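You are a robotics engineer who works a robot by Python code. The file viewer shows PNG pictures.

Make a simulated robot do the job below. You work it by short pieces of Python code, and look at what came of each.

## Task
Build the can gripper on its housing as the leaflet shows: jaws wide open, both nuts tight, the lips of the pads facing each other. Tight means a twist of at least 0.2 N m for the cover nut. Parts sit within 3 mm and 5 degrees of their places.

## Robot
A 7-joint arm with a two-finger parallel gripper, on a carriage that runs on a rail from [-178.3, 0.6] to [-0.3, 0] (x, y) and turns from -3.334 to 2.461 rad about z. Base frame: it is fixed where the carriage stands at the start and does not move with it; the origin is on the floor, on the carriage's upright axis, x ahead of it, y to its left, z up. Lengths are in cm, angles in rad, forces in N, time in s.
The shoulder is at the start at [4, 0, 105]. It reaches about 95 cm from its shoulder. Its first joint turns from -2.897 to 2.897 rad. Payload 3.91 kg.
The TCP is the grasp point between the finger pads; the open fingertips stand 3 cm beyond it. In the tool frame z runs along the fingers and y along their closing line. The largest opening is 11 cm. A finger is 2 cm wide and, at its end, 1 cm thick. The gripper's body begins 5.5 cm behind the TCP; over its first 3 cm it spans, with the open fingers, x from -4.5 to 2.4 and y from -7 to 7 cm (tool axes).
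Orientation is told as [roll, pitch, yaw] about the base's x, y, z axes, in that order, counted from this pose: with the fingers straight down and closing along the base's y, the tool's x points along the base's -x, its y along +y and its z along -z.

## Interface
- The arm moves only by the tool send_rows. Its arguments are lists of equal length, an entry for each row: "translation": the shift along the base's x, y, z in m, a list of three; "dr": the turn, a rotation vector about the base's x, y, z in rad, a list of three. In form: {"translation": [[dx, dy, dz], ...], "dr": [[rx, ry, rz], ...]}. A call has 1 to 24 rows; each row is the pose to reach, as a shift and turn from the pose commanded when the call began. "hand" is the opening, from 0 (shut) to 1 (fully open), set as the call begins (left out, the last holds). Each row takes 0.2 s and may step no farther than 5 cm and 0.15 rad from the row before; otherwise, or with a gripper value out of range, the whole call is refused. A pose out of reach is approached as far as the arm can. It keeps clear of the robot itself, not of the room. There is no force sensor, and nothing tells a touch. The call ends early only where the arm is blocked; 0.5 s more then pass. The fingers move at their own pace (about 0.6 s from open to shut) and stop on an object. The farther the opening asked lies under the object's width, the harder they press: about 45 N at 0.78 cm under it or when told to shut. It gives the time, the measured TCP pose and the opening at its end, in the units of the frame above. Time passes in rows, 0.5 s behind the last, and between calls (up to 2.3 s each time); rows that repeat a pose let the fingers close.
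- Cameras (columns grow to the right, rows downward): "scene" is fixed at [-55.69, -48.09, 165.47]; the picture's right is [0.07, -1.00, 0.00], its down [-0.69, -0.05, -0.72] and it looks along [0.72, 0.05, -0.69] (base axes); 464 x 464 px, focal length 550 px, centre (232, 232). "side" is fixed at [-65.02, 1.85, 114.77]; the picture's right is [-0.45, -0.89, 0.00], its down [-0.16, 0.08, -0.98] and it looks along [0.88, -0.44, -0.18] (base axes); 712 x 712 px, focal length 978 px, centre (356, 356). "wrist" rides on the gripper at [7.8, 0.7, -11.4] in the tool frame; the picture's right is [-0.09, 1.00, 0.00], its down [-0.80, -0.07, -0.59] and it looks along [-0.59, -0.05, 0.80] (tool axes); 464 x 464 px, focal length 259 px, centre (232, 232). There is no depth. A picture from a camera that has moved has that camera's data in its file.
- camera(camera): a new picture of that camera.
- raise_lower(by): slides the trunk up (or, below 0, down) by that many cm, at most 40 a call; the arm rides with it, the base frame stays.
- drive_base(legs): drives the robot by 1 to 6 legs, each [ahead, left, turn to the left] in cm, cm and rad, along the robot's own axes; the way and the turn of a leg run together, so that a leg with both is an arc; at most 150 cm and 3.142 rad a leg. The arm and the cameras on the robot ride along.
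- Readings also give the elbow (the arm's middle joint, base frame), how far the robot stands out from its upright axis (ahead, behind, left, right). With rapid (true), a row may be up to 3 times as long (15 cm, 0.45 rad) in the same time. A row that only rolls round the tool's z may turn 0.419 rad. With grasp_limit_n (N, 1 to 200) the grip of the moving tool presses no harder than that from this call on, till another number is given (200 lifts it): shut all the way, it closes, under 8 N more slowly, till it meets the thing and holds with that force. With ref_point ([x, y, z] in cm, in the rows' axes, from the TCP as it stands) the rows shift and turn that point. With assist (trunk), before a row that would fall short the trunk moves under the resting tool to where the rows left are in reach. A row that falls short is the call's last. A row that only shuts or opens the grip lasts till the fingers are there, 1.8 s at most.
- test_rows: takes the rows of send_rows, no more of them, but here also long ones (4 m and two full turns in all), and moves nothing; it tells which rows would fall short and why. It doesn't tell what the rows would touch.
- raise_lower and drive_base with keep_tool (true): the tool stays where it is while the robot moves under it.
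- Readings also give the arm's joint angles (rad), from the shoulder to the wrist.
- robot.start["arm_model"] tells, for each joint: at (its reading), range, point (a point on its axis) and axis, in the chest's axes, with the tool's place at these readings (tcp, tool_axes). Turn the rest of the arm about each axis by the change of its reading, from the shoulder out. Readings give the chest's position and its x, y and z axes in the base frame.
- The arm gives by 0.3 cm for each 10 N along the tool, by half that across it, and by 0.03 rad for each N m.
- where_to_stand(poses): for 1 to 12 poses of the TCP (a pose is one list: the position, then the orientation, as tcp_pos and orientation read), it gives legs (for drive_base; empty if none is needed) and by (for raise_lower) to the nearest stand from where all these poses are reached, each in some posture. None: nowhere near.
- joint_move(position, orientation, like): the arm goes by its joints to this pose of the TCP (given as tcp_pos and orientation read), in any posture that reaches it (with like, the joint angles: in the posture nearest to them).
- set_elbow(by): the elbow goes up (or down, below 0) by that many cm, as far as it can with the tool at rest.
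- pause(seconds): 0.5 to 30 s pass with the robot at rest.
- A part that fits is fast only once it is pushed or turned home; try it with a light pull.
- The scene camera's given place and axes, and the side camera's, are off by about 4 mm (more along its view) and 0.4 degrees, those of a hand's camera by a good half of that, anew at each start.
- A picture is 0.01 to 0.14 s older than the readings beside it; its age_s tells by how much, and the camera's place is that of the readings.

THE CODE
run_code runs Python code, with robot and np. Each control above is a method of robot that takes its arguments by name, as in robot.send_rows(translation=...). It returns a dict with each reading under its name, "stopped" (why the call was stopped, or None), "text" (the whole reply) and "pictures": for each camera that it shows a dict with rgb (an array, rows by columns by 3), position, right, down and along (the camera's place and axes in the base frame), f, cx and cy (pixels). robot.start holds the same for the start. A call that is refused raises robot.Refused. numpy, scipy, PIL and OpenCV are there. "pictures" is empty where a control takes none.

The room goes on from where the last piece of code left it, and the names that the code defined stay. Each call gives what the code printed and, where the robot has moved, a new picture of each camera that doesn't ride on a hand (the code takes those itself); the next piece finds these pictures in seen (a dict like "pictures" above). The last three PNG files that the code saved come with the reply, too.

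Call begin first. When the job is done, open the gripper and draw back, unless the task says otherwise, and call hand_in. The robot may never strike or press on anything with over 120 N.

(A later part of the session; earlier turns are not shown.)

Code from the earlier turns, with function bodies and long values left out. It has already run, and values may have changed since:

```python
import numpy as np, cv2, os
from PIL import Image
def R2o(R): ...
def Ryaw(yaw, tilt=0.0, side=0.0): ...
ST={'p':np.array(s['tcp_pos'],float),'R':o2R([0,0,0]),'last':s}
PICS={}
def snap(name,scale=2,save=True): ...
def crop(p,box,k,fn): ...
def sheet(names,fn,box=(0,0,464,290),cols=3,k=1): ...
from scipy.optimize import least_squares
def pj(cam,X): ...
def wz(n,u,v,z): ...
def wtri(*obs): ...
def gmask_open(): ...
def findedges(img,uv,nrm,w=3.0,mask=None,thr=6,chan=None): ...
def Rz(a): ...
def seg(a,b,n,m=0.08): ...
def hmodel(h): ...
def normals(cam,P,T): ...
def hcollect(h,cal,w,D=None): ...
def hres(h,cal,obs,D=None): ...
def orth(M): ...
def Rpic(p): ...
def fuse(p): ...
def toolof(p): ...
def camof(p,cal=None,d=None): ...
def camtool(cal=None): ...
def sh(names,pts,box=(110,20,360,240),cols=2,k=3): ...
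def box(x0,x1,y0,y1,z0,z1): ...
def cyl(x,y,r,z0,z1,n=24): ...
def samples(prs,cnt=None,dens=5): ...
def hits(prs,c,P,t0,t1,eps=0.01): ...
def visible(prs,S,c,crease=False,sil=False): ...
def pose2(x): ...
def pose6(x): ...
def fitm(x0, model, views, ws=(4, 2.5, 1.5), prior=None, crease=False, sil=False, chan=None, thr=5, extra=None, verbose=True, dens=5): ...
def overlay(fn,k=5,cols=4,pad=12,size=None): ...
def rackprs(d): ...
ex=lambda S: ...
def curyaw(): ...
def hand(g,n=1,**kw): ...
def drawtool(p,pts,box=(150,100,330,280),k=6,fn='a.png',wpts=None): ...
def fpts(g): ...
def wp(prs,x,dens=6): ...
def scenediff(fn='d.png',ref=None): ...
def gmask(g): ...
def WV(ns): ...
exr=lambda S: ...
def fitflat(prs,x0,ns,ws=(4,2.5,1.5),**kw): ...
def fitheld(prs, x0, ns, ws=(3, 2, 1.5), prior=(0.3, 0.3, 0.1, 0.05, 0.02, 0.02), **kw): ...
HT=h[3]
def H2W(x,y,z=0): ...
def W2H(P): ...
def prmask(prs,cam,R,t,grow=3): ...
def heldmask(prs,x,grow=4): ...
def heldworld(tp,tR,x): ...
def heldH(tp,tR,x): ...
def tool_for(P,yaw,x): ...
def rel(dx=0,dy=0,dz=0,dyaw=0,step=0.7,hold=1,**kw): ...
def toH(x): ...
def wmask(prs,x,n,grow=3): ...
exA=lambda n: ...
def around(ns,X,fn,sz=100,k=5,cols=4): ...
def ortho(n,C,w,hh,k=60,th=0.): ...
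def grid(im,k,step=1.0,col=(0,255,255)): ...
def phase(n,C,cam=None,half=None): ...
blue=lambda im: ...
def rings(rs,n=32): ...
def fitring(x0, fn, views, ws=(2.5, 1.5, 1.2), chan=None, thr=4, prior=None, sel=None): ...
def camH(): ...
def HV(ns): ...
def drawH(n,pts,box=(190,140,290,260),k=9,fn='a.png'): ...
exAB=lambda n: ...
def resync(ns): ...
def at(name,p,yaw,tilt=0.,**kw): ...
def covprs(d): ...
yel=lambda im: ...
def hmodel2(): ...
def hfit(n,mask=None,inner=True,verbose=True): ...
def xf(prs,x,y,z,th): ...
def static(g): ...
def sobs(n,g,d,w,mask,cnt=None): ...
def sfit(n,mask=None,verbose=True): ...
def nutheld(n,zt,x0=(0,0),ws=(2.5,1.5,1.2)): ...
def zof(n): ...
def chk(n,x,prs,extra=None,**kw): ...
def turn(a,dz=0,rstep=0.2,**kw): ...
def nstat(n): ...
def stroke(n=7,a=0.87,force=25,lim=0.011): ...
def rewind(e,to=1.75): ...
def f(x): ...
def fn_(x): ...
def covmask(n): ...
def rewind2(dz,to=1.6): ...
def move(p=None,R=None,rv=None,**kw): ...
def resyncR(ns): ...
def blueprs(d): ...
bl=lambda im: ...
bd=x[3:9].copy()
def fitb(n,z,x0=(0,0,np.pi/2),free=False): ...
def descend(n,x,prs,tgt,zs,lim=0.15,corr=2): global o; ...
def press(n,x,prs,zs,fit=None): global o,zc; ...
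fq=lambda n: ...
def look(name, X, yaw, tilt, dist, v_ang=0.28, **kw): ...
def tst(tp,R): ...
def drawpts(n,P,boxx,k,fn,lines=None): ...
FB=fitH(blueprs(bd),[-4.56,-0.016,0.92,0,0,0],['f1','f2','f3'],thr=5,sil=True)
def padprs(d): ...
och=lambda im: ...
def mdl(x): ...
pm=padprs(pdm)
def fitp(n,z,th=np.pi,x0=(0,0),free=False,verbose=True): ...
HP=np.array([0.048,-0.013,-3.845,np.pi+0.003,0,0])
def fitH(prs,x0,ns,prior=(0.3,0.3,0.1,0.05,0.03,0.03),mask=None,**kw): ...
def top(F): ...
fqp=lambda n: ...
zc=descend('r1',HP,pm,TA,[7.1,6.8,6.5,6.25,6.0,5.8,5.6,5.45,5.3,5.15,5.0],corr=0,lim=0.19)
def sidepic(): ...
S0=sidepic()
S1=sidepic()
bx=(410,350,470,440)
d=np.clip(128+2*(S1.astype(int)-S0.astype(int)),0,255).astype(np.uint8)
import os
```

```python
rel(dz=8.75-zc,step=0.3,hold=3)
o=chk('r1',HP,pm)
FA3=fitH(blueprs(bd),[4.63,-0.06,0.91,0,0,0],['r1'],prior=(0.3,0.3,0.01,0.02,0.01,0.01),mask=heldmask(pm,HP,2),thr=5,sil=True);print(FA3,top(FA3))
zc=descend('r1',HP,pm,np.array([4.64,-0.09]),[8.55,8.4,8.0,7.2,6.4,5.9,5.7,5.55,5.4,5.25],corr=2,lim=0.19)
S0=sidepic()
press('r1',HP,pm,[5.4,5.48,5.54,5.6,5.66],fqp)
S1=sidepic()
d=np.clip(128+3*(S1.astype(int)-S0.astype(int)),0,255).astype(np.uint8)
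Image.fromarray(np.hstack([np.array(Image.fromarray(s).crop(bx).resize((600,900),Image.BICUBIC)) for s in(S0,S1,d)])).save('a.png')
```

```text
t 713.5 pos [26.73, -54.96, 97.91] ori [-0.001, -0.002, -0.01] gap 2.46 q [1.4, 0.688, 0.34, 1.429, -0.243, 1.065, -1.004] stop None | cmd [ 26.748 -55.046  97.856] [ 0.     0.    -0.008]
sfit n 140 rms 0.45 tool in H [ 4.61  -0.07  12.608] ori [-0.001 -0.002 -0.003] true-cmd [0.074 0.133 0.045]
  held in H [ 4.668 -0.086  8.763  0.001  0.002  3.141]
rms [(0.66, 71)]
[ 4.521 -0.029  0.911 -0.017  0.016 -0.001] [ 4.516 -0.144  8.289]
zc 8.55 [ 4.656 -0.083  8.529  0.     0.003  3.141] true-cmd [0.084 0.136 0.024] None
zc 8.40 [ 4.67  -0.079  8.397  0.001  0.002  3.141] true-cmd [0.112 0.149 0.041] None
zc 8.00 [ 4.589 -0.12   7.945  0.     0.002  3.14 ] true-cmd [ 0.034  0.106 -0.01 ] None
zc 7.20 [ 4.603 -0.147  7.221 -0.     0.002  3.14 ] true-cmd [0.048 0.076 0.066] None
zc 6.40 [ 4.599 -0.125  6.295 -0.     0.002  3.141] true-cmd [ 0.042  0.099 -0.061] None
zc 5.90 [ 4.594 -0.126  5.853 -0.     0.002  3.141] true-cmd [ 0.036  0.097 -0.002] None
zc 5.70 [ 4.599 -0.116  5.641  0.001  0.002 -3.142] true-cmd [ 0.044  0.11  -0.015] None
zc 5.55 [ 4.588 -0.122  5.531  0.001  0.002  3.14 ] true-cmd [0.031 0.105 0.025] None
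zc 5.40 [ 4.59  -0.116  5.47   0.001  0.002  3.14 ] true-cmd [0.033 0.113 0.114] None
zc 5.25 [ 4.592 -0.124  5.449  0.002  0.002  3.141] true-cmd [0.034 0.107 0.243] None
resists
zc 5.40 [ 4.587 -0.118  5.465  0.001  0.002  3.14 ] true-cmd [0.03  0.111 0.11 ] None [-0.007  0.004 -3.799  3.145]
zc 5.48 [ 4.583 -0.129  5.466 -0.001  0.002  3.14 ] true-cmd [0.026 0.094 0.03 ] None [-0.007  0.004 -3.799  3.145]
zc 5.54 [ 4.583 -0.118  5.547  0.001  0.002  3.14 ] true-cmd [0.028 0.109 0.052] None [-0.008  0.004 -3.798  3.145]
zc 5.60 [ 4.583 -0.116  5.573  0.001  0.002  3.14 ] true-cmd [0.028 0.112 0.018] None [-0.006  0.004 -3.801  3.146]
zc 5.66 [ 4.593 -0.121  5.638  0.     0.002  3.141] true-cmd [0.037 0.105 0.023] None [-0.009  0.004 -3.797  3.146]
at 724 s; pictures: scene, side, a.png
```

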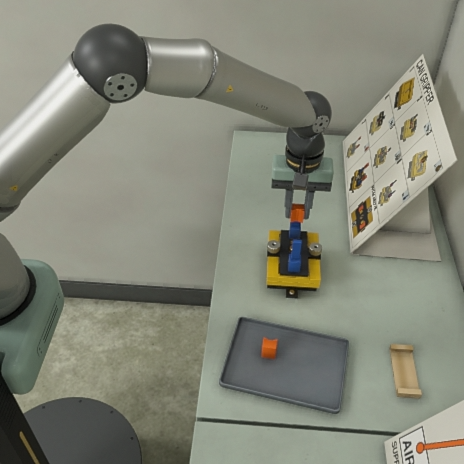

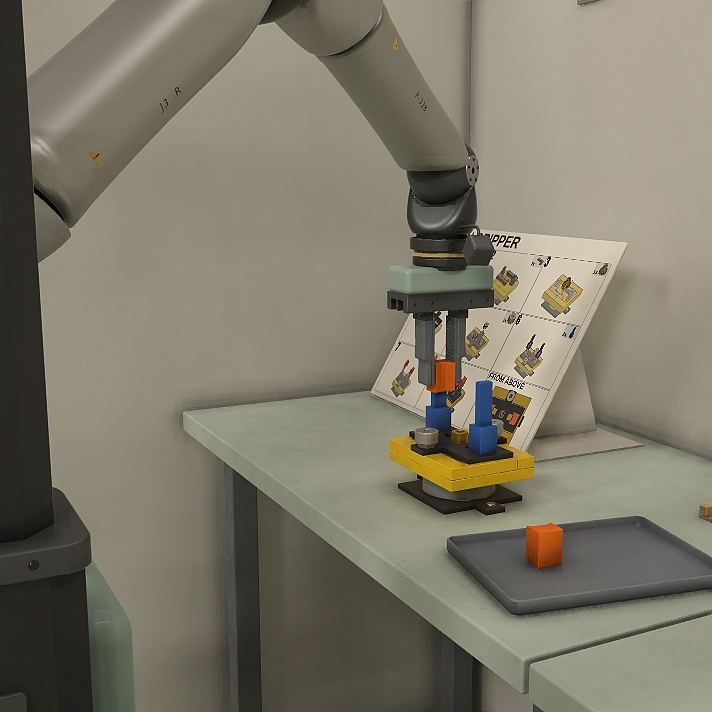

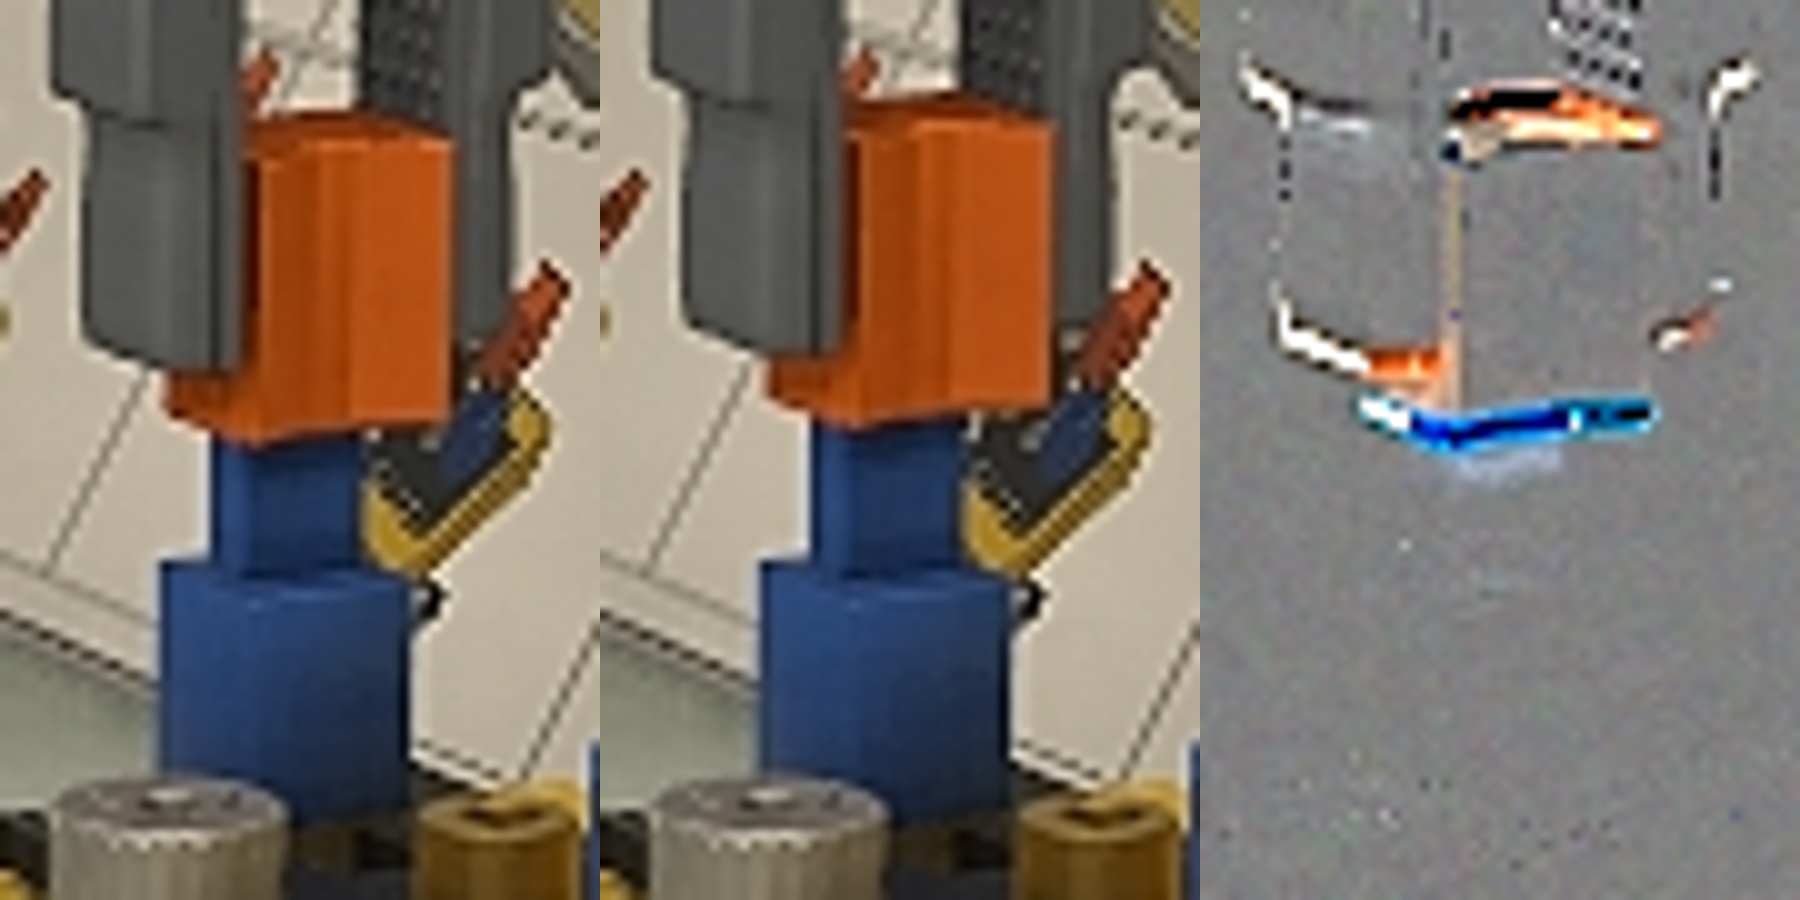

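```python
press('r1',HP,pm,[5.3,4.9,4.65,4.4],fqp)
robot.pause(seconds=1.0)
press('r1',HP,pm,[4.9,5.35],fqp)
S0=sidepic()
press('r1',HP,pm,[5.48,5.56,5.62,5.67],fqp)
S1=sidepic()
d=np.clip(128+3*(S1.astype(int)-S0.astype(int)),0,255).astype(np.uint8)
Image.fromarray(np.hstack([np.array(Image.fromarray(s).crop(bx).resize((600,900),Image.BICUBIC)) for s in(S0,S1,d)])).save('a.png')
```

```text
zc 5.30 [ 4.593 -0.131  5.456  0.001  0.002  3.14 ] true-cmd [0.036 0.097 0.201] None [-0.006  0.004 -3.8    3.145]
!! off by [-0.083  0.034  0.647] []
zc 4.90 [ 4.595 -0.138  5.455  0.002  0.003  3.14 ] true-cmd [0.033 0.094 0.6  ] None [-0.007  0.005 -3.799  3.146]
!! off by [-0.073  0.034  0.897] []
zc 4.65 [ 4.612 -0.142  5.447  0.002  0.004  3.141] true-cmd [0.048 0.091 0.841] None [-0.007  0.005 -3.8    3.145]
!! off by [-0.063  0.034  1.137] []
zc 4.40 [ 4.62  -0.141  5.431  0.004  0.004  3.141] true-cmd [0.054 0.099 1.075] None [-0.007  0.005 -3.799  3.146]
!! off by [-0.053  0.034  0.647] []
zc 4.90 [ 4.625 -0.14   5.439  0.002  0.004  3.141] true-cmd [0.061 0.093 0.583] None [-0.009  0.005 -3.797  3.145]
zc 5.35 [ 4.614 -0.135  5.456  0.001  0.002  3.14 ] true-cmd [0.058 0.092 0.151] None [-0.009  0.005 -3.797  3.145]
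zc 5.48 [ 4.601 -0.117  5.486  0.001  0.002  3.14 ] true-cmd [0.047 0.11  0.051] None [-0.009  0.005 -3.797  3.145]
zc 5.56 [ 4.597 -0.121  5.489  0.001  0.002  3.14 ] true-cmd [ 0.043  0.106 -0.026] None [-0.008  0.005 -3.799  3.145]
zc 5.62 [ 4.613 -0.128  5.566 -0.     0.002  3.141] true-cmd [ 0.056  0.095 -0.009] None [-0.009  0.005 -3.798  3.145]
zc 5.67 [ 4.609 -0.12   5.668  0.     0.002  3.142] true-cmd [0.052 0.106 0.043] None [-0.011  0.005 -3.795  3.146]
at 733 s; pictures: scene, side, a.png
```

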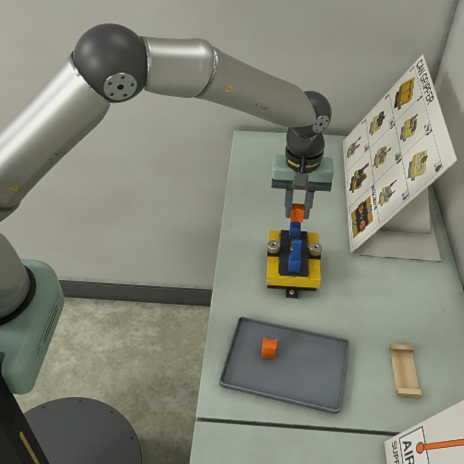

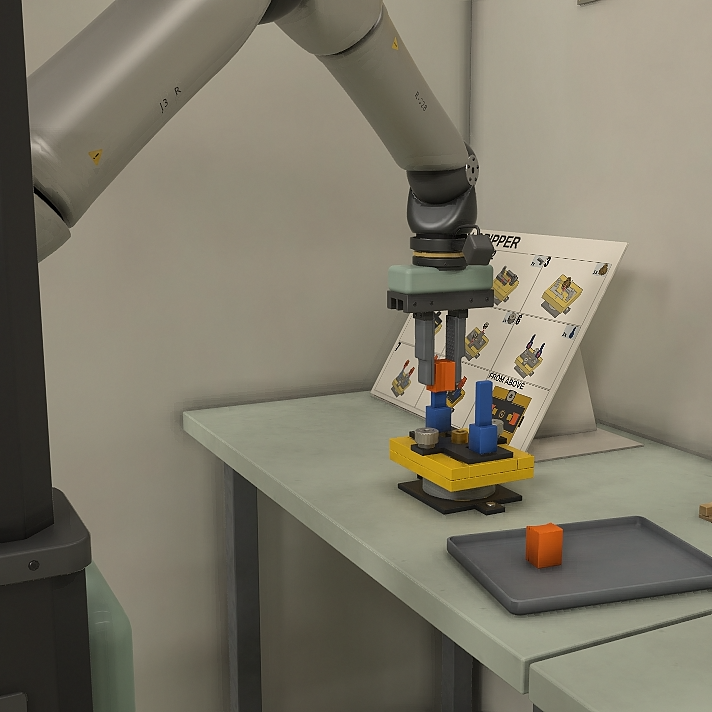

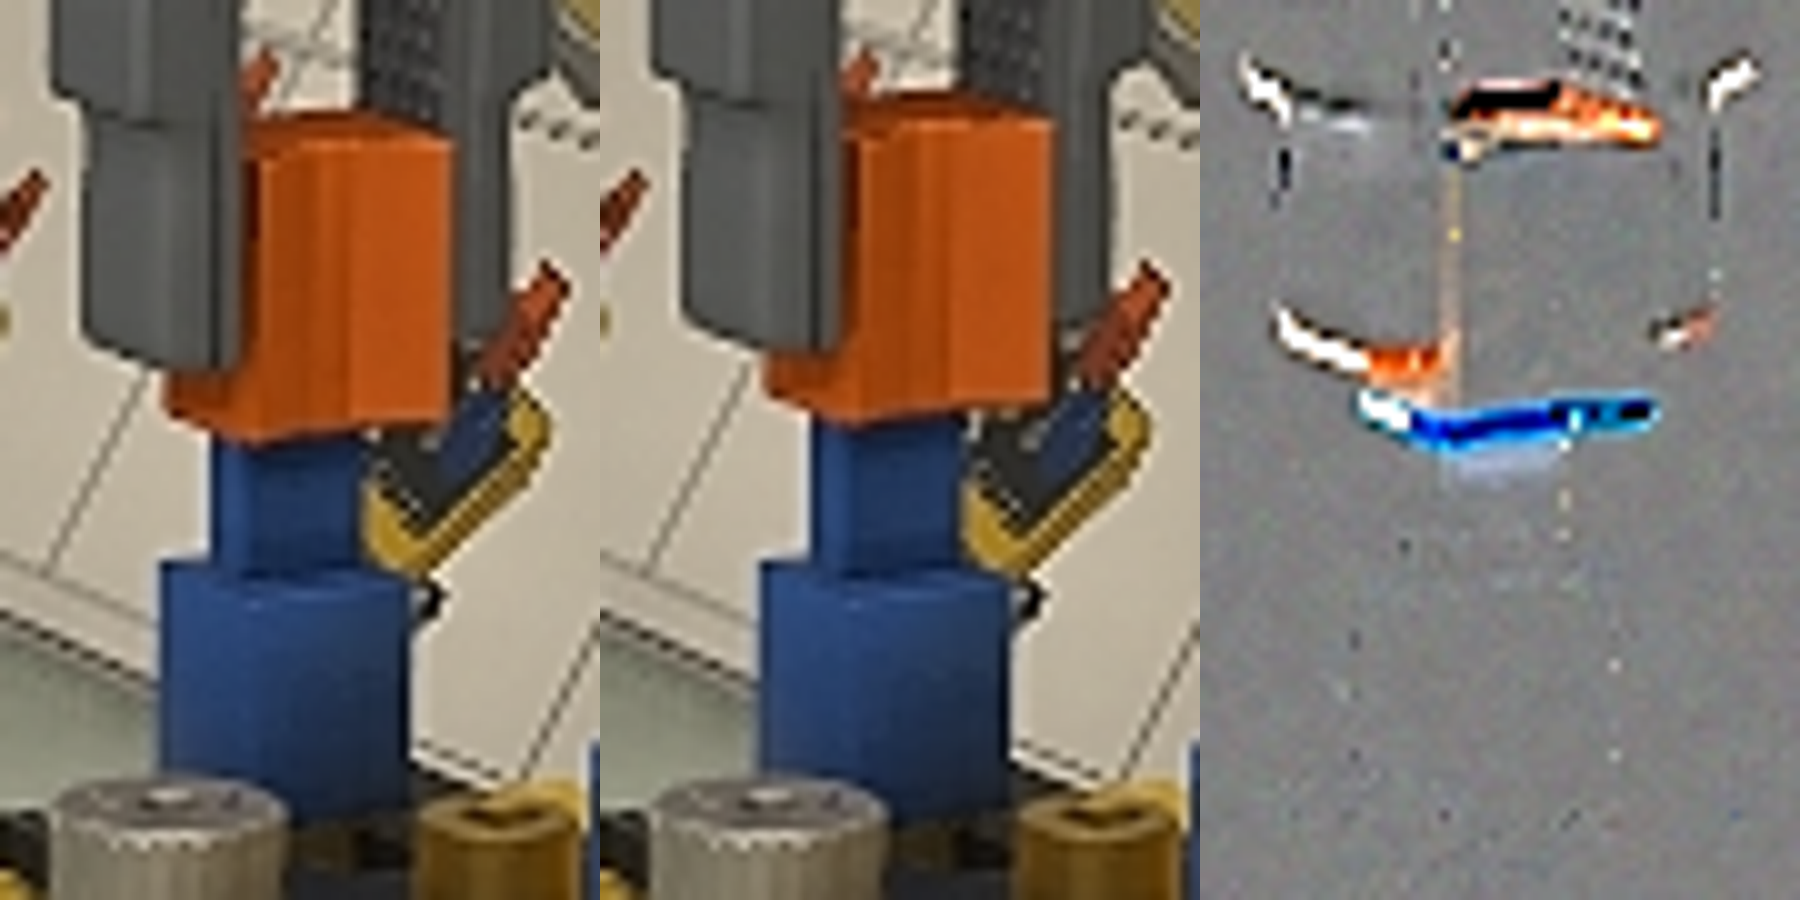

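```python
import cv2
def shiftof(A,B,bx):
    from scipy.ndimage import map_coordinates as mc, gaussian_filter as gf
    x0,y0,x1,y1=bx;yy,xg=np.mgrid[y0:y1,x0:x1].astype(float)
    Af=gf(A.astype(float),(0.7,0.7,0));Bf=gf(B.astype(float),(0.7,0.7,0))
    ref=Af[y0:y1,x0:x1]
    sub=Bf[y0-8:y1+8,x0-8:x1+8]
    def r(d): return np.stack([mc(sub[...,c],[yy-y0+8+d[1],xg-x0+8+d[0]],order=3) for c in range(3)],-1).ravel()*d[2]-ref.ravel()
    return least_squares(r,[0.01,0.01,1.],loss='soft_l1',f_scale=5).x[:2]
rel(dz=8.75-zc,step=0.3,hold=3)
o=chk('r1',HP,pm)
zc=descend('r1',HP,pm,np.array([4.63,-0.10]),[8.55,8.4,8.0,7.2,6.4,5.9,5.6,5.4,5.2],corr=2,lim=0.19)
press('r1',HP,pm,[4.85,5.2,5.38],fqp)
S0=sidepic();W0=PICS['r1']['rgb'].copy();SS=[]
for z in np.arange(5.41,5.60,0.03):
    rel(dz=z-zc,verbose=False);zc=z
    snap('r1',save=False);T_=sfit('r1',heldmask(pm,HP),verbose=False);o=heldH(*T_,HP);S1=sidepic();SS.append((S1,PICS['r1']['rgb'].copy()))
    print('zc %.2f pad z %.3f'%(zc,o[2]),'side pad',shiftof(S0,S1,(434,358,452,368))/9.3,'socket',shiftof(S0,S1,(428,404,450,414))/9.3,'wrist socket px',shiftof(W0,PICS['r1']['rgb'],(220,158,248,172)))
```

```text
t 736.1 pos [26.61, -55.07, 97.78] ori [0.0, -0.001, -0.01] gap 2.46 q [1.395, 0.688, 0.328, 1.428, -0.234, 1.065, -1.012] stop None | cmd [ 26.713 -55.054  97.843] [ 0.     0.    -0.008]
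sfit n 143 rms 0.48 tool in H [ 4.488 -0.193 12.567] ori [ 0.001 -0.002 -0.003] true-cmd [-0.013  0.018  0.017]
  held in H [ 4.542 -0.203  8.722 -0.001  0.002  3.141]
zc 8.55 [ 4.623 -0.099  8.537  0.001  0.002  3.141] true-cmd [-0.003  0.046  0.004] None
zc 8.40 [ 4.63  -0.101  8.447  0.001  0.002  3.141] true-cmd [0.    0.044 0.064] None
zc 8.00 [ 4.661 -0.119  8.03  -0.     0.001  3.141] true-cmd [0.032 0.022 0.046] None
zc 7.20 [ 4.653 -0.126  7.206 -0.     0.001  3.141] true-cmd [0.024 0.015 0.023] None
zc 6.40 [ 4.653 -0.105  6.436  0.     0.001  3.14 ] true-cmd [0.026 0.037 0.053] None
zc 5.90 [ 4.652 -0.096  5.895  0.001  0.001  3.14 ] true-cmd [0.024 0.049 0.012] None
zc 5.60 [ 4.65  -0.106  5.613  0.001  0.002 -3.142] true-cmd [0.02  0.039 0.03 ] None
zc 5.40 [ 4.648 -0.025  5.439  0.002  0.002  3.141] true-cmd [0.019 0.125 0.056] None
zc 5.20 [ 4.652 -0.038  5.439  0.002  0.002  3.141] true-cmd [0.021 0.111 0.255] None
resists
!! off by [0.002 0.012 0.599] []
zc 4.85 [ 4.658 -0.053  5.439  0.004  0.002  3.141] true-cmd [0.025 0.104 0.606] None [-0.008  0.005 -3.799  3.145]
zc 5.20 [ 4.654 -0.046  5.459  0.002  0.001  3.14 ] true-cmd [0.025 0.104 0.276] None [-0.009  0.004 -3.798  3.145]
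zc 5.38 [ 4.649 -0.045  5.442  0.001  0.002  3.141] true-cmd [0.016 0.099 0.079] None [-0.009  0.005 -3.798  3.145]
zc 5.41 pad z 5.441 side pad [-0.002 -0.002] socket [-0.002 -0.002] wrist socket px [ 0.011 -0.007]
zc 5.44 pad z 5.451 side pad [-0.002 -0.002] socket [-0.002 -0.002] wrist socket px [-0.112  0.007]
zc 5.47 pad z 5.452 side pad [-0.003 -0.002] socket [-0.001 -0.002] wrist socket px [-0.106  0.004]
zc 5.50 pad z 5.445 side pad [-0.002 -0.002] socket [ 0.    -0.002] wrist socket px [-0.16   0.014]
zc 5.53 pad z 5.552 side pad [ 0.001 -0.094] socket [-0.001 -0.002] wrist socket px [-0.579 -0.549]
zc 5.56 pad z 5.547 side pad [ 0.004 -0.096] socket [-0.    -0.002] wrist socket px [-0.331 -0.551]
zc 5.59 pad z 5.554 side pad [ 0.004 -0.096] socket [-0.    -0.001] wrist socket px [-0.355 -0.535]
at 749 s; pictures: scene, side
```

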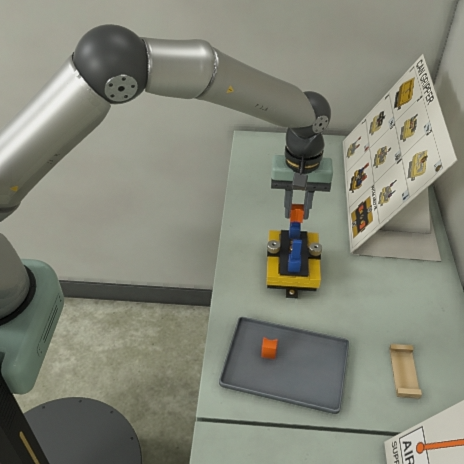

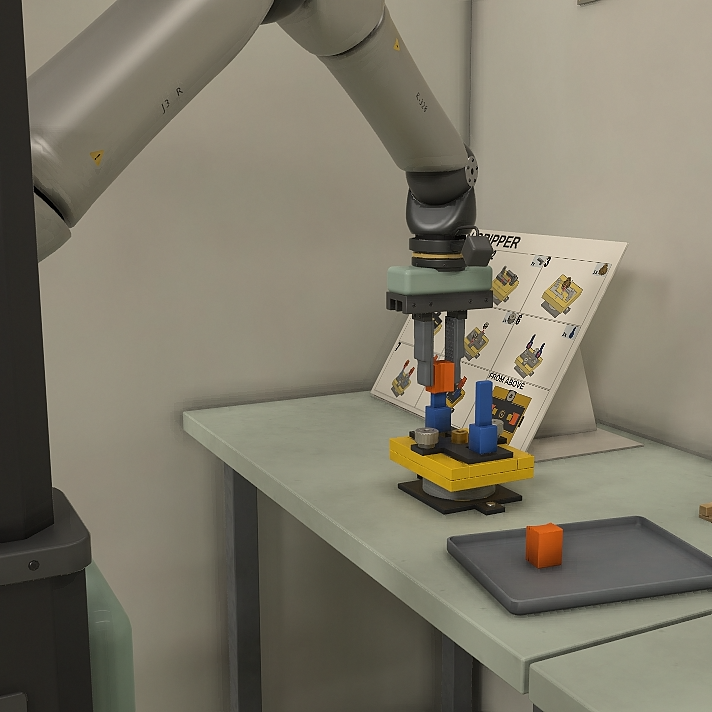

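```python
press('r1',HP,pm,[5.2,4.7,4.3,4.1,3.95],fqp)
press('r1',HP,pm,[4.7,5.35],fqp)
S0=sidepic()
for z in [5.5,5.58,5.66]:
    rel(dz=z-zc,verbose=False);zc=z
    snap('r1',save=False);T_=sfit('r1',heldmask(pm,HP),verbose=False);o=heldH(*T_,HP);S1=sidepic()
    print('zc %.2f pad z %.3f'%(zc,o[2]),'side pad',shiftof(S0,S1,(434,358,452,368))/9.3,'socket',shiftof(S0,S1,(428,404,450,414))/9.3)
```

```text
zc 5.20 [ 4.65  -0.045  5.435  0.002  0.003  3.141] true-cmd [0.015 0.105 0.252] None [-0.008  0.005 -3.8    3.145]
!! off by [-0.148  0.082  0.679] []
zc 4.70 [ 4.656 -0.066  5.438  0.004  0.003  3.141] true-cmd [0.019 0.093 0.754] None [-0.007  0.004 -3.802  3.145]
!! off by [-0.148  0.062  1.069] []
zc 4.30 [ 4.654 -0.095  5.441  0.006  0.004  3.14 ] true-cmd [0.017 0.071 1.158] None [-0.009  0.005 -3.799  3.145]
!! off by [-0.148  0.052  1.269] []
zc 4.10 [ 4.663 -0.114  5.424  0.007  0.004  3.141] true-cmd [0.025 0.053 1.34 ] None [-0.009  0.005 -3.798  3.145]
!! off by [-0.148  0.062  1.419] []
zc 3.95 [ 4.662 -0.109  5.424  0.009  0.004  3.141] true-cmd [0.024 0.068 1.49 ] None [-0.008  0.005 -3.799  3.145]
!! off by [-0.098 -0.068  0.729] []
zc 4.70 [ 4.654 -0.132  5.443  0.003  0.003  3.14 ] true-cmd [0.018 0.021 0.759] None [-0.009  0.005 -3.798  3.145]
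zc 5.35 [ 4.653 -0.092  5.441  0.     0.002  3.141] true-cmd [0.023 0.051 0.107] None [-0.008  0.004 -3.8    3.144]
zc 5.50 pad z 5.546 side pad [-0.004 -0.097] socket [0.005 0.001]
zc 5.58 pad z 5.558 side pad [ 0.004 -0.106] socket [0.006 0.001]
zc 5.66 pad z 5.674 side pad [ 0.002 -0.209] socket [0.006 0.001]
at 759 s; pictures: scene, side
```

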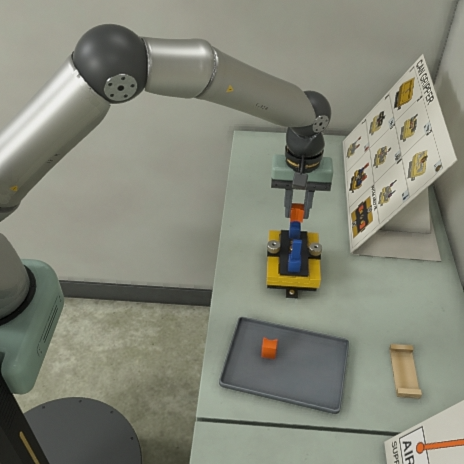

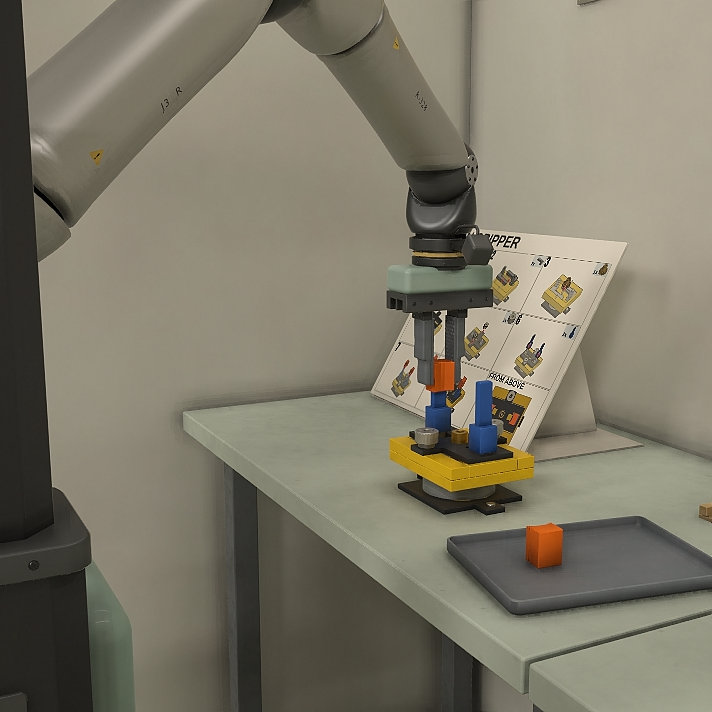

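```python
rel(dz=9-zc,step=0.3,hold=0);rel(dz=2.5,step=0.8,hold=0)
tp,tR=tool_for(H2W(-4.57,0.0,11.3),HT,HP);print(tp,R2o(tR))
mid=(ST['p']+tp)/2
move(mid,Ryaw(-1.57,0),step=1.0,rstep=0.13,hold=0)
move(tp,tR,step=1.0,rstep=0.13,hold=3)
o=chk('s0',HP,pm);print(fqp('s0'))
FB2=fitH(blueprs(bd),[-4.57,0.0,0.91,0,0,0],['s0'],prior=(0.3,0.3,0.01,0.02,0.01,0.01),mask=heldmask(pm,HP,2),thr=5,sil=True);print(FB2,top(FB2),top(FB));overlay('b.png',8,1)
crop(PICS['s0'],(112,40,352,280),4,'a.png')
```

```text
t 761.7 pos [26.73, -54.87, 98.18] ori [0.001, -0.002, -0.011] gap 2.46 q [1.403, 0.684, 0.346, 1.429, -0.244, 1.07, -1.002] stop None | cmd [ 26.788 -54.972  98.121] [ 0.     0.    -0.008]
t 762.8 pos [26.67, -54.9, 100.74] ori [0.001, -0.002, -0.009] gap 2.46 q [1.403, 0.658, 0.349, 1.401, -0.232, 1.121, -1.011] stop None | cmd [ 26.788 -54.972 100.621] [ 0.     0.    -0.008]
[ 17.691 -54.813 100.438] [0.    0.    3.134]
t 765.8 pos [22.2, -55.0, 100.5] ori [-0.001, -0.006, -1.574] gap 2.47 q [1.251, 0.592, 0.002, 1.477, -0.002, 1.07, 0.325] stop None | cmd [ 22.24  -54.893 100.53 ] [ 0.   -0.   -1.57]
t 769.0 pos [17.69, -54.72, 100.55] ori [0.002, -0.004, 3.134] gap 2.47 q [1.075, 0.585, -0.36, 1.536, 0.22, 1.061, 1.663] stop None | cmd [ 17.691 -54.813 100.438] [0.    0.    3.134]
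sfit n 129 rms 0.57 tool in H [-4.544  0.069 15.171] ori [ 0.002 -0.004  3.138] true-cmd [-0.021  0.082  0.026]
  held in H [-4.607  0.074 11.326 -0.002  0.004 -0.001]
[ 0.046 -0.006 -3.853  3.147 -0.    -0.   ]
rms [(0.52, 91)]
[-4.495 -0.002  0.911 -0.003 -0.007 -0.005] [-4.529  0.047  8.29 ] [-4.555  0.015  8.281]
at 769 s; pictures: scene, side, b.png, a.png
```

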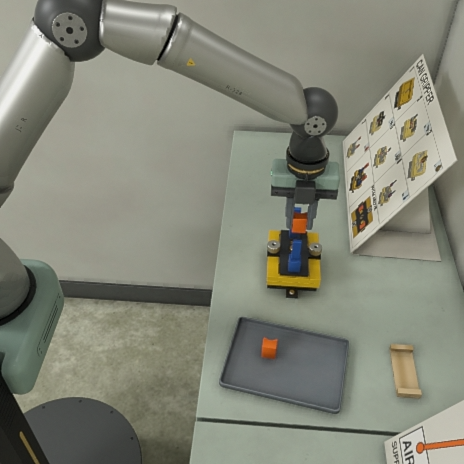

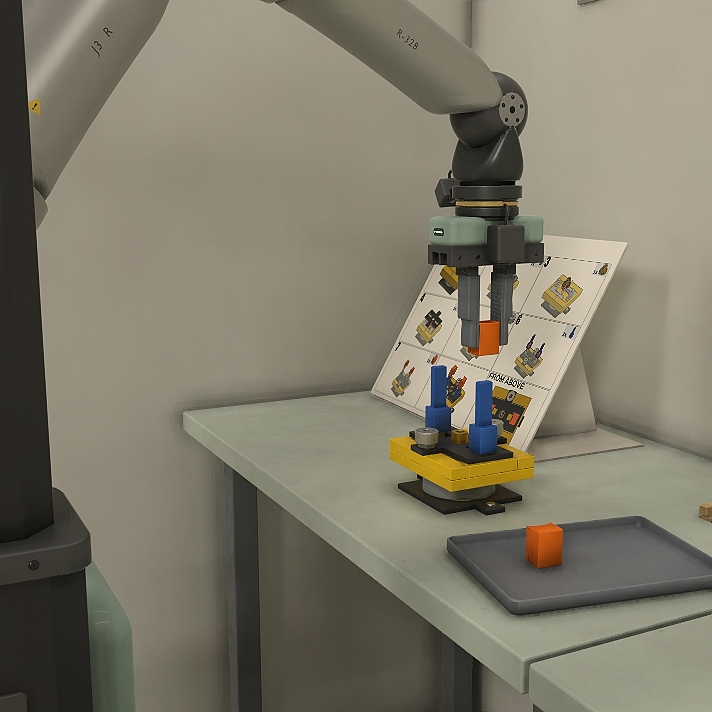

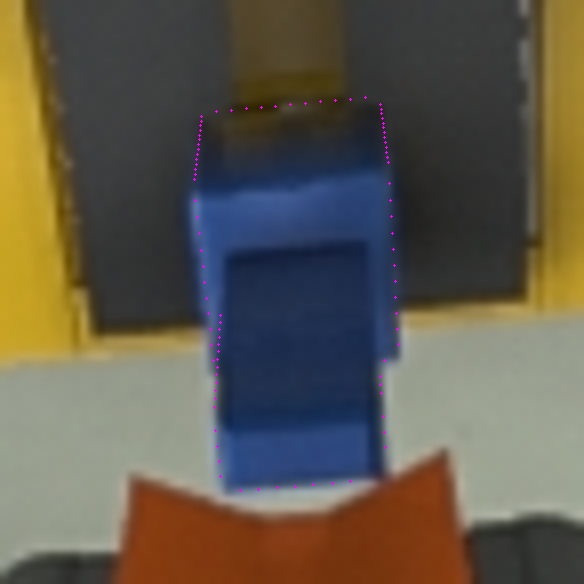

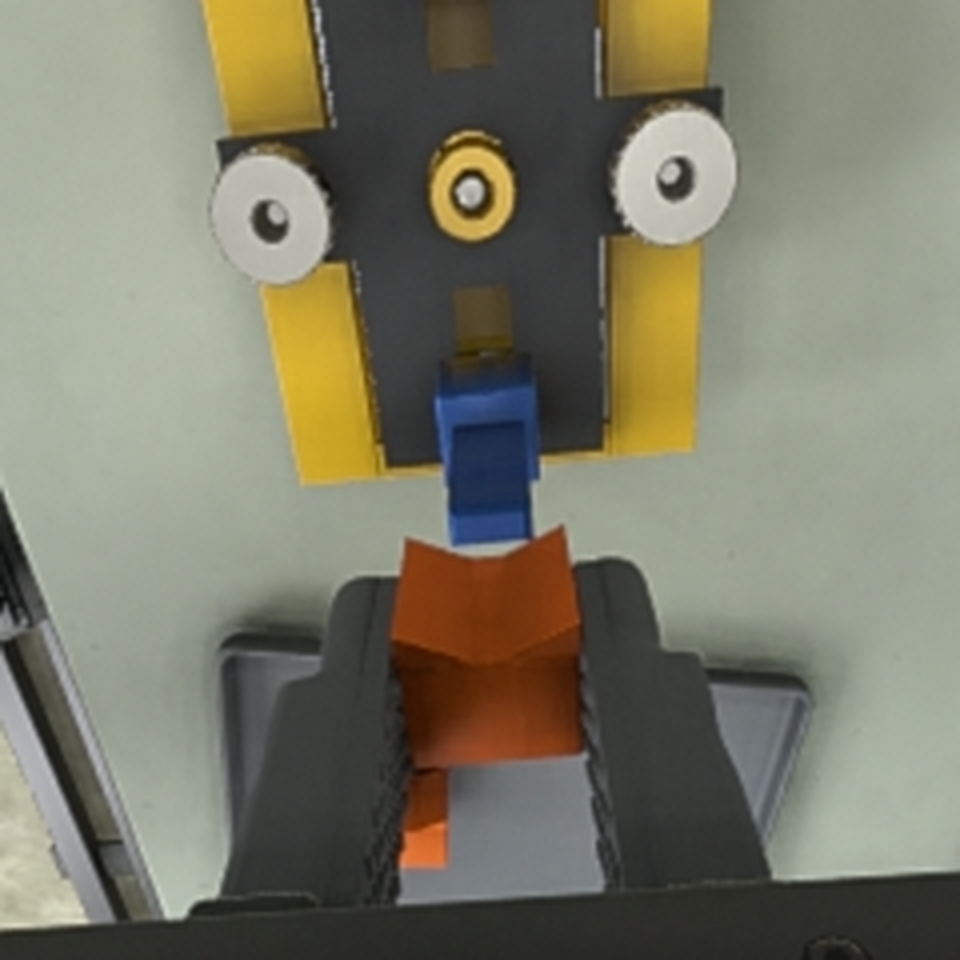

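```python
TB=np.array([-4.575,0.03])
rel(dx=TB[0]-o[0],dy=TB[1]-o[1],dz=8.9-o[2],step=0.4,hold=2)
o=chk('s1',HP,pm)
zc=descend('s1',HP,pm,TB,[8.65,8.5,8.4,8.2,8.0,7.6,7.0,6.4,5.9,5.6,5.4,5.2],corr=3,lim=0.19)
if zc<5.5:
    press('s1',HP,pm,[4.85,5.2,5.36],fqp)
    S0=sidepic()
    for z in [5.46,5.52,5.58,5.64]:
        rel(dz=z-zc,verbose=False);zc=z
        snap('s1',save=False);T_=sfit('s1',heldmask(pm,HP),verbose=False);o=heldH(*T_,HP);S1=sidepic()
        print('zc %.2f pad z %.3f'%(zc,o[2]),'side pad',shiftof(S0,S1,(480,373,498,384))/10,'socket',shiftof(S0,S1,(472,421,496,432))/10)
    d=np.clip(128+3*(S1.astype(int)-S0.astype(int)),0,255).astype(np.uint8)
    Image.fromarray(np.hstack([np.array(Image.fromarray(s).crop((455,365,515,455)).resize((600,900),Image.BICUBIC)) for s in(S0,S1,d)])).save('a.png')
```

```text
t 770.9 pos [17.77, -54.72, 97.96] ori [0.002, -0.004, 3.134] gap 2.47 q [1.077, 0.613, -0.354, 1.562, 0.234, 1.009, 1.651] stop None | cmd [ 17.723 -54.857  98.012] [0.    0.    3.134]
sfit n 123 rms 0.57 tool in H [-4.491  0.083 12.747] ori [ 0.002 -0.004  3.138] true-cmd [-0.     0.14   0.028]
  held in H [-4.553  0.088  8.902 -0.002  0.004 -0.001]
zc 8.65 [-4.544 -0.013  8.634 -0.003  0.004 -0.001] true-cmd [0.025 0.088 0.012] None
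zc 8.50 [-4.645  0.082  8.53  -0.003  0.004 -0.   ] true-cmd [-0.05   0.15   0.058] None
zc 8.40 [-4.538 -0.021  8.417 -0.002  0.005 -0.001] true-cmd [0.003 0.084 0.045] None
zc 8.20 [-4.537 -0.015  8.26  -0.002  0.004 -0.   ] true-cmd [0.003 0.089 0.088] None
zc 8.00 [-4.533  0.017  8.002 -0.001  0.004  0.   ] true-cmd [0.008 0.119 0.03 ] None
zc 7.60 [-4.533  0.005  7.644 -0.001  0.004 -0.001] true-cmd [0.005 0.106 0.072] None
zc 7.00 [-4.527  0.     6.985 -0.001  0.004 -0.001] true-cmd [0.011 0.101 0.013] None
zc 6.40 [-4.524  0.013  6.476 -0.001  0.004 -0.001] true-cmd [0.017 0.115 0.104] None
zc 5.90 [-4.522  0.028  5.983 -0.001  0.004 -0.001] true-cmd [0.018 0.129 0.111] None
zc 5.60 [-4.529  0.026  5.543 -0.001  0.003  0.   ] true-cmd [ 0.008  0.128 -0.029] None
zc 5.40 [-4.532  0.026  5.475 -0.001  0.003 -0.001] true-cmd [0.004 0.129 0.103] None
zc 5.20 [-4.541  0.045  5.441 -0.003  0.003 -0.001] true-cmd [-0.004  0.155  0.269] None
resists
!! off by [-0.077  0.161  0.67 ] []
zc 4.85 [-4.527  0.014  5.478 -0.005  0.003 -0.001] true-cmd [0.007 0.131 0.656] None [-0.082  0.005 -3.638  3.152]
zc 5.20 [-4.528  0.02   5.46  -0.004  0.003 -0.001] true-cmd [0.008 0.132 0.288] None [-0.075  0.005 -3.649  3.154]
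zc 5.36 [-4.527  0.023  5.459 -0.002  0.004 -0.001] true-cmd [0.012 0.129 0.127] None [-0.073  0.    -3.66   3.149]
zc 5.46 pad z 5.458 side pad [ 0.009 -0.001] socket [ 0.002 -0.   ]
zc 5.52 pad z 5.458 side pad [ 0.002 -0.005] socket [ 0.002 -0.   ]
zc 5.58 pad z 5.579 side pad [ 0.001 -0.101] socket [ 0.001 -0.001]
zc 5.64 pad z 5.590 side pad [ 0.011 -0.099] socket [ 0.001 -0.001]
at 784 s; pictures: scene, side, a.png
```

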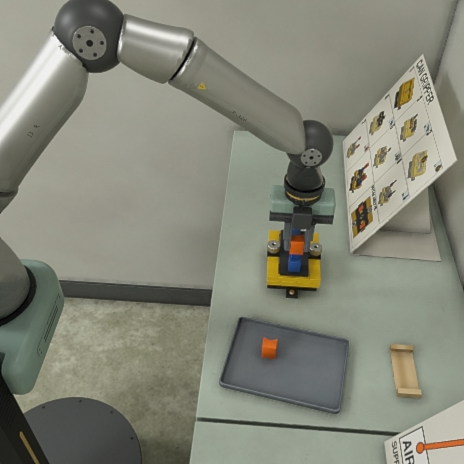

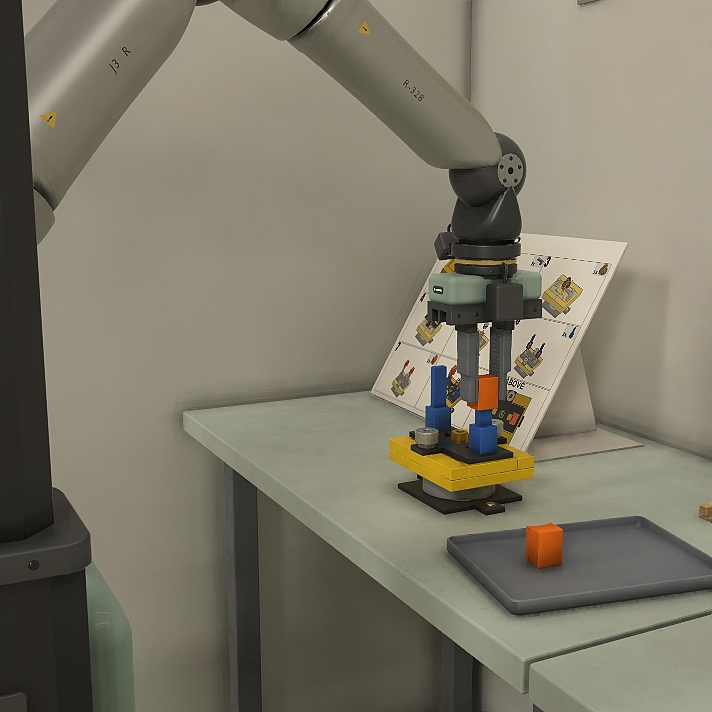

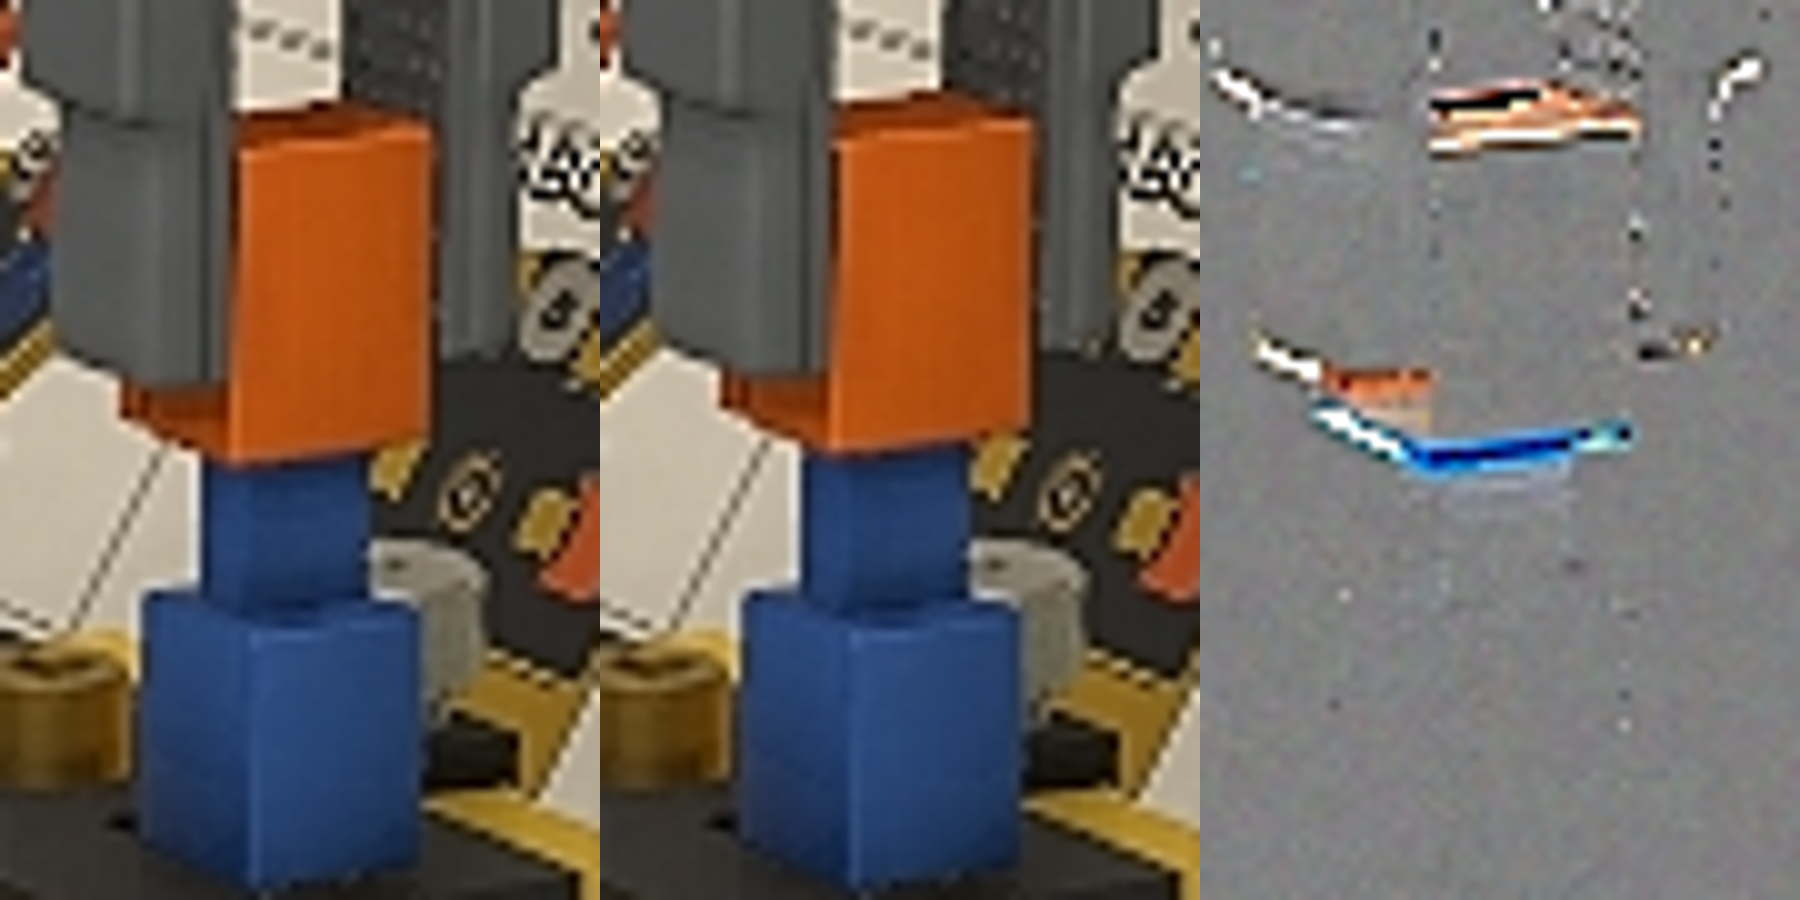

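```python
rel(dz=8.75-zc,step=0.3,hold=3)
o=chk('s1',HP,pm)
TB=np.array([-4.585,0.02])
zc=descend('s1',HP,pm,TB,[8.6,8.45,8.0,7.2,6.4,5.9,5.6,5.4,5.2],corr=2,lim=0.19)
if zc<5.5:
    press('s1',HP,pm,[4.85,5.2,5.33])
    hand(0.36,n=6)
    snap('s2',save=False)
    rel(dz=4,step=0.6,hold=0);rel(dz=3,step=1,hold=1)
    snap('s3',save=False);sfit('s3')
    sheet(['s2','s3'],'a.png',(112,40,352,280),2,4)
```

```text
t 786.6 pos [17.7, -54.87, 97.81] ori [0.003, -0.003, 3.132] gap 2.47 q [1.091, 0.614, -0.337, 1.559, 0.223, 1.005, 1.66] stop None | cmd [ 17.737 -54.911  97.86 ] [0.    0.    3.134]
sfit n 127 rms 0.52 tool in H [-4.489 -0.007 12.562] ori [ 0.002 -0.004  3.137] true-cmd [-0.013  0.104 -0.005]
  held in H [-4.552 -0.001  8.717 -0.002  0.004 -0.001]
zc 8.60 [-4.556  0.005  8.701 -0.002  0.004 -0.001] true-cmd [0.01  0.093 0.096] None
zc 8.45 [-4.662 -0.01   8.483 -0.002  0.004 -0.001] true-cmd [-0.074  0.066  0.028] None
zc 8.00 [-4.573  0.006  7.996 -0.001  0.003 -0.002] true-cmd [ 0.01   0.08  -0.009] None
zc 7.20 [-4.586 -0.014  7.302 -0.002  0.002 -0.002] true-cmd [-0.005  0.063  0.097] None
zc 6.40 [-4.604 -0.015  6.439 -0.001  0.003 -0.001] true-cmd [-0.018  0.058  0.034] None
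zc 5.90 [-4.583  0.007  5.917 -0.003  0.003 -0.   ] true-cmd [0.002 0.086 0.012] None
zc 5.60 [-4.58  -0.013  5.639 -0.001  0.003 -0.002] true-cmd [0.006 0.062 0.034] None
zc 5.40 [-4.579 -0.019  5.489 -0.001  0.003 -0.001] true-cmd [0.007 0.055 0.084] None
zc 5.20 [-4.579 -0.012  5.479 -0.002  0.003 -0.002] true-cmd [0.006 0.066 0.274] None
resists
!! off by [-0.177  0.182  0.647] []
zc 4.85 [-4.58  -0.027  5.479 -0.002  0.002 -0.001] true-cmd [0.001 0.051 0.625] None 
zc 5.20 [-4.579 -0.018  5.475 -0.002  0.003 -0.002] true-cmd [0.006 0.057 0.27 ] None 
zc 5.33 [-4.581 -0.022  5.481 -0.001  0.003 -0.001] true-cmd [0.006 0.051 0.146] None 
t 797.7 pos [17.73, -54.79, 94.5] ori [0.003, -0.003, 3.132] gap 3.95 q [1.094, 0.658, -0.33, 1.587, 0.244, 0.937, 1.644] stop None | cmd [ 17.687 -54.882  94.473] [0.    0.    3.134]
t 799.5 pos [17.75, -54.83, 98.63] ori [0.003, -0.003, 3.132] gap 3.95 q [1.08, 0.606, -0.351, 1.553, 0.229, 1.021, 1.656] stop None | cmd [ 17.687 -54.882  98.473] [0.    0.    3.134]
t 800.4 pos [17.54, -54.84, 101.39] ori [0.003, -0.003, 3.132] gap 3.95 q [1.073, 0.574, -0.365, 1.52, 0.216, 1.086, 1.665] stop None | cmd [ 17.687 -54.882 101.473] [0.    0.    3.134]
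sfit n 131 rms 0.55 tool in H [-4.572  0.025 16.19 ] ori [ 0.003 -0.002  3.138] true-cmd [-0.046  0.108  0.01 ]
at 800 s; pictures: scene, side, a.png
```

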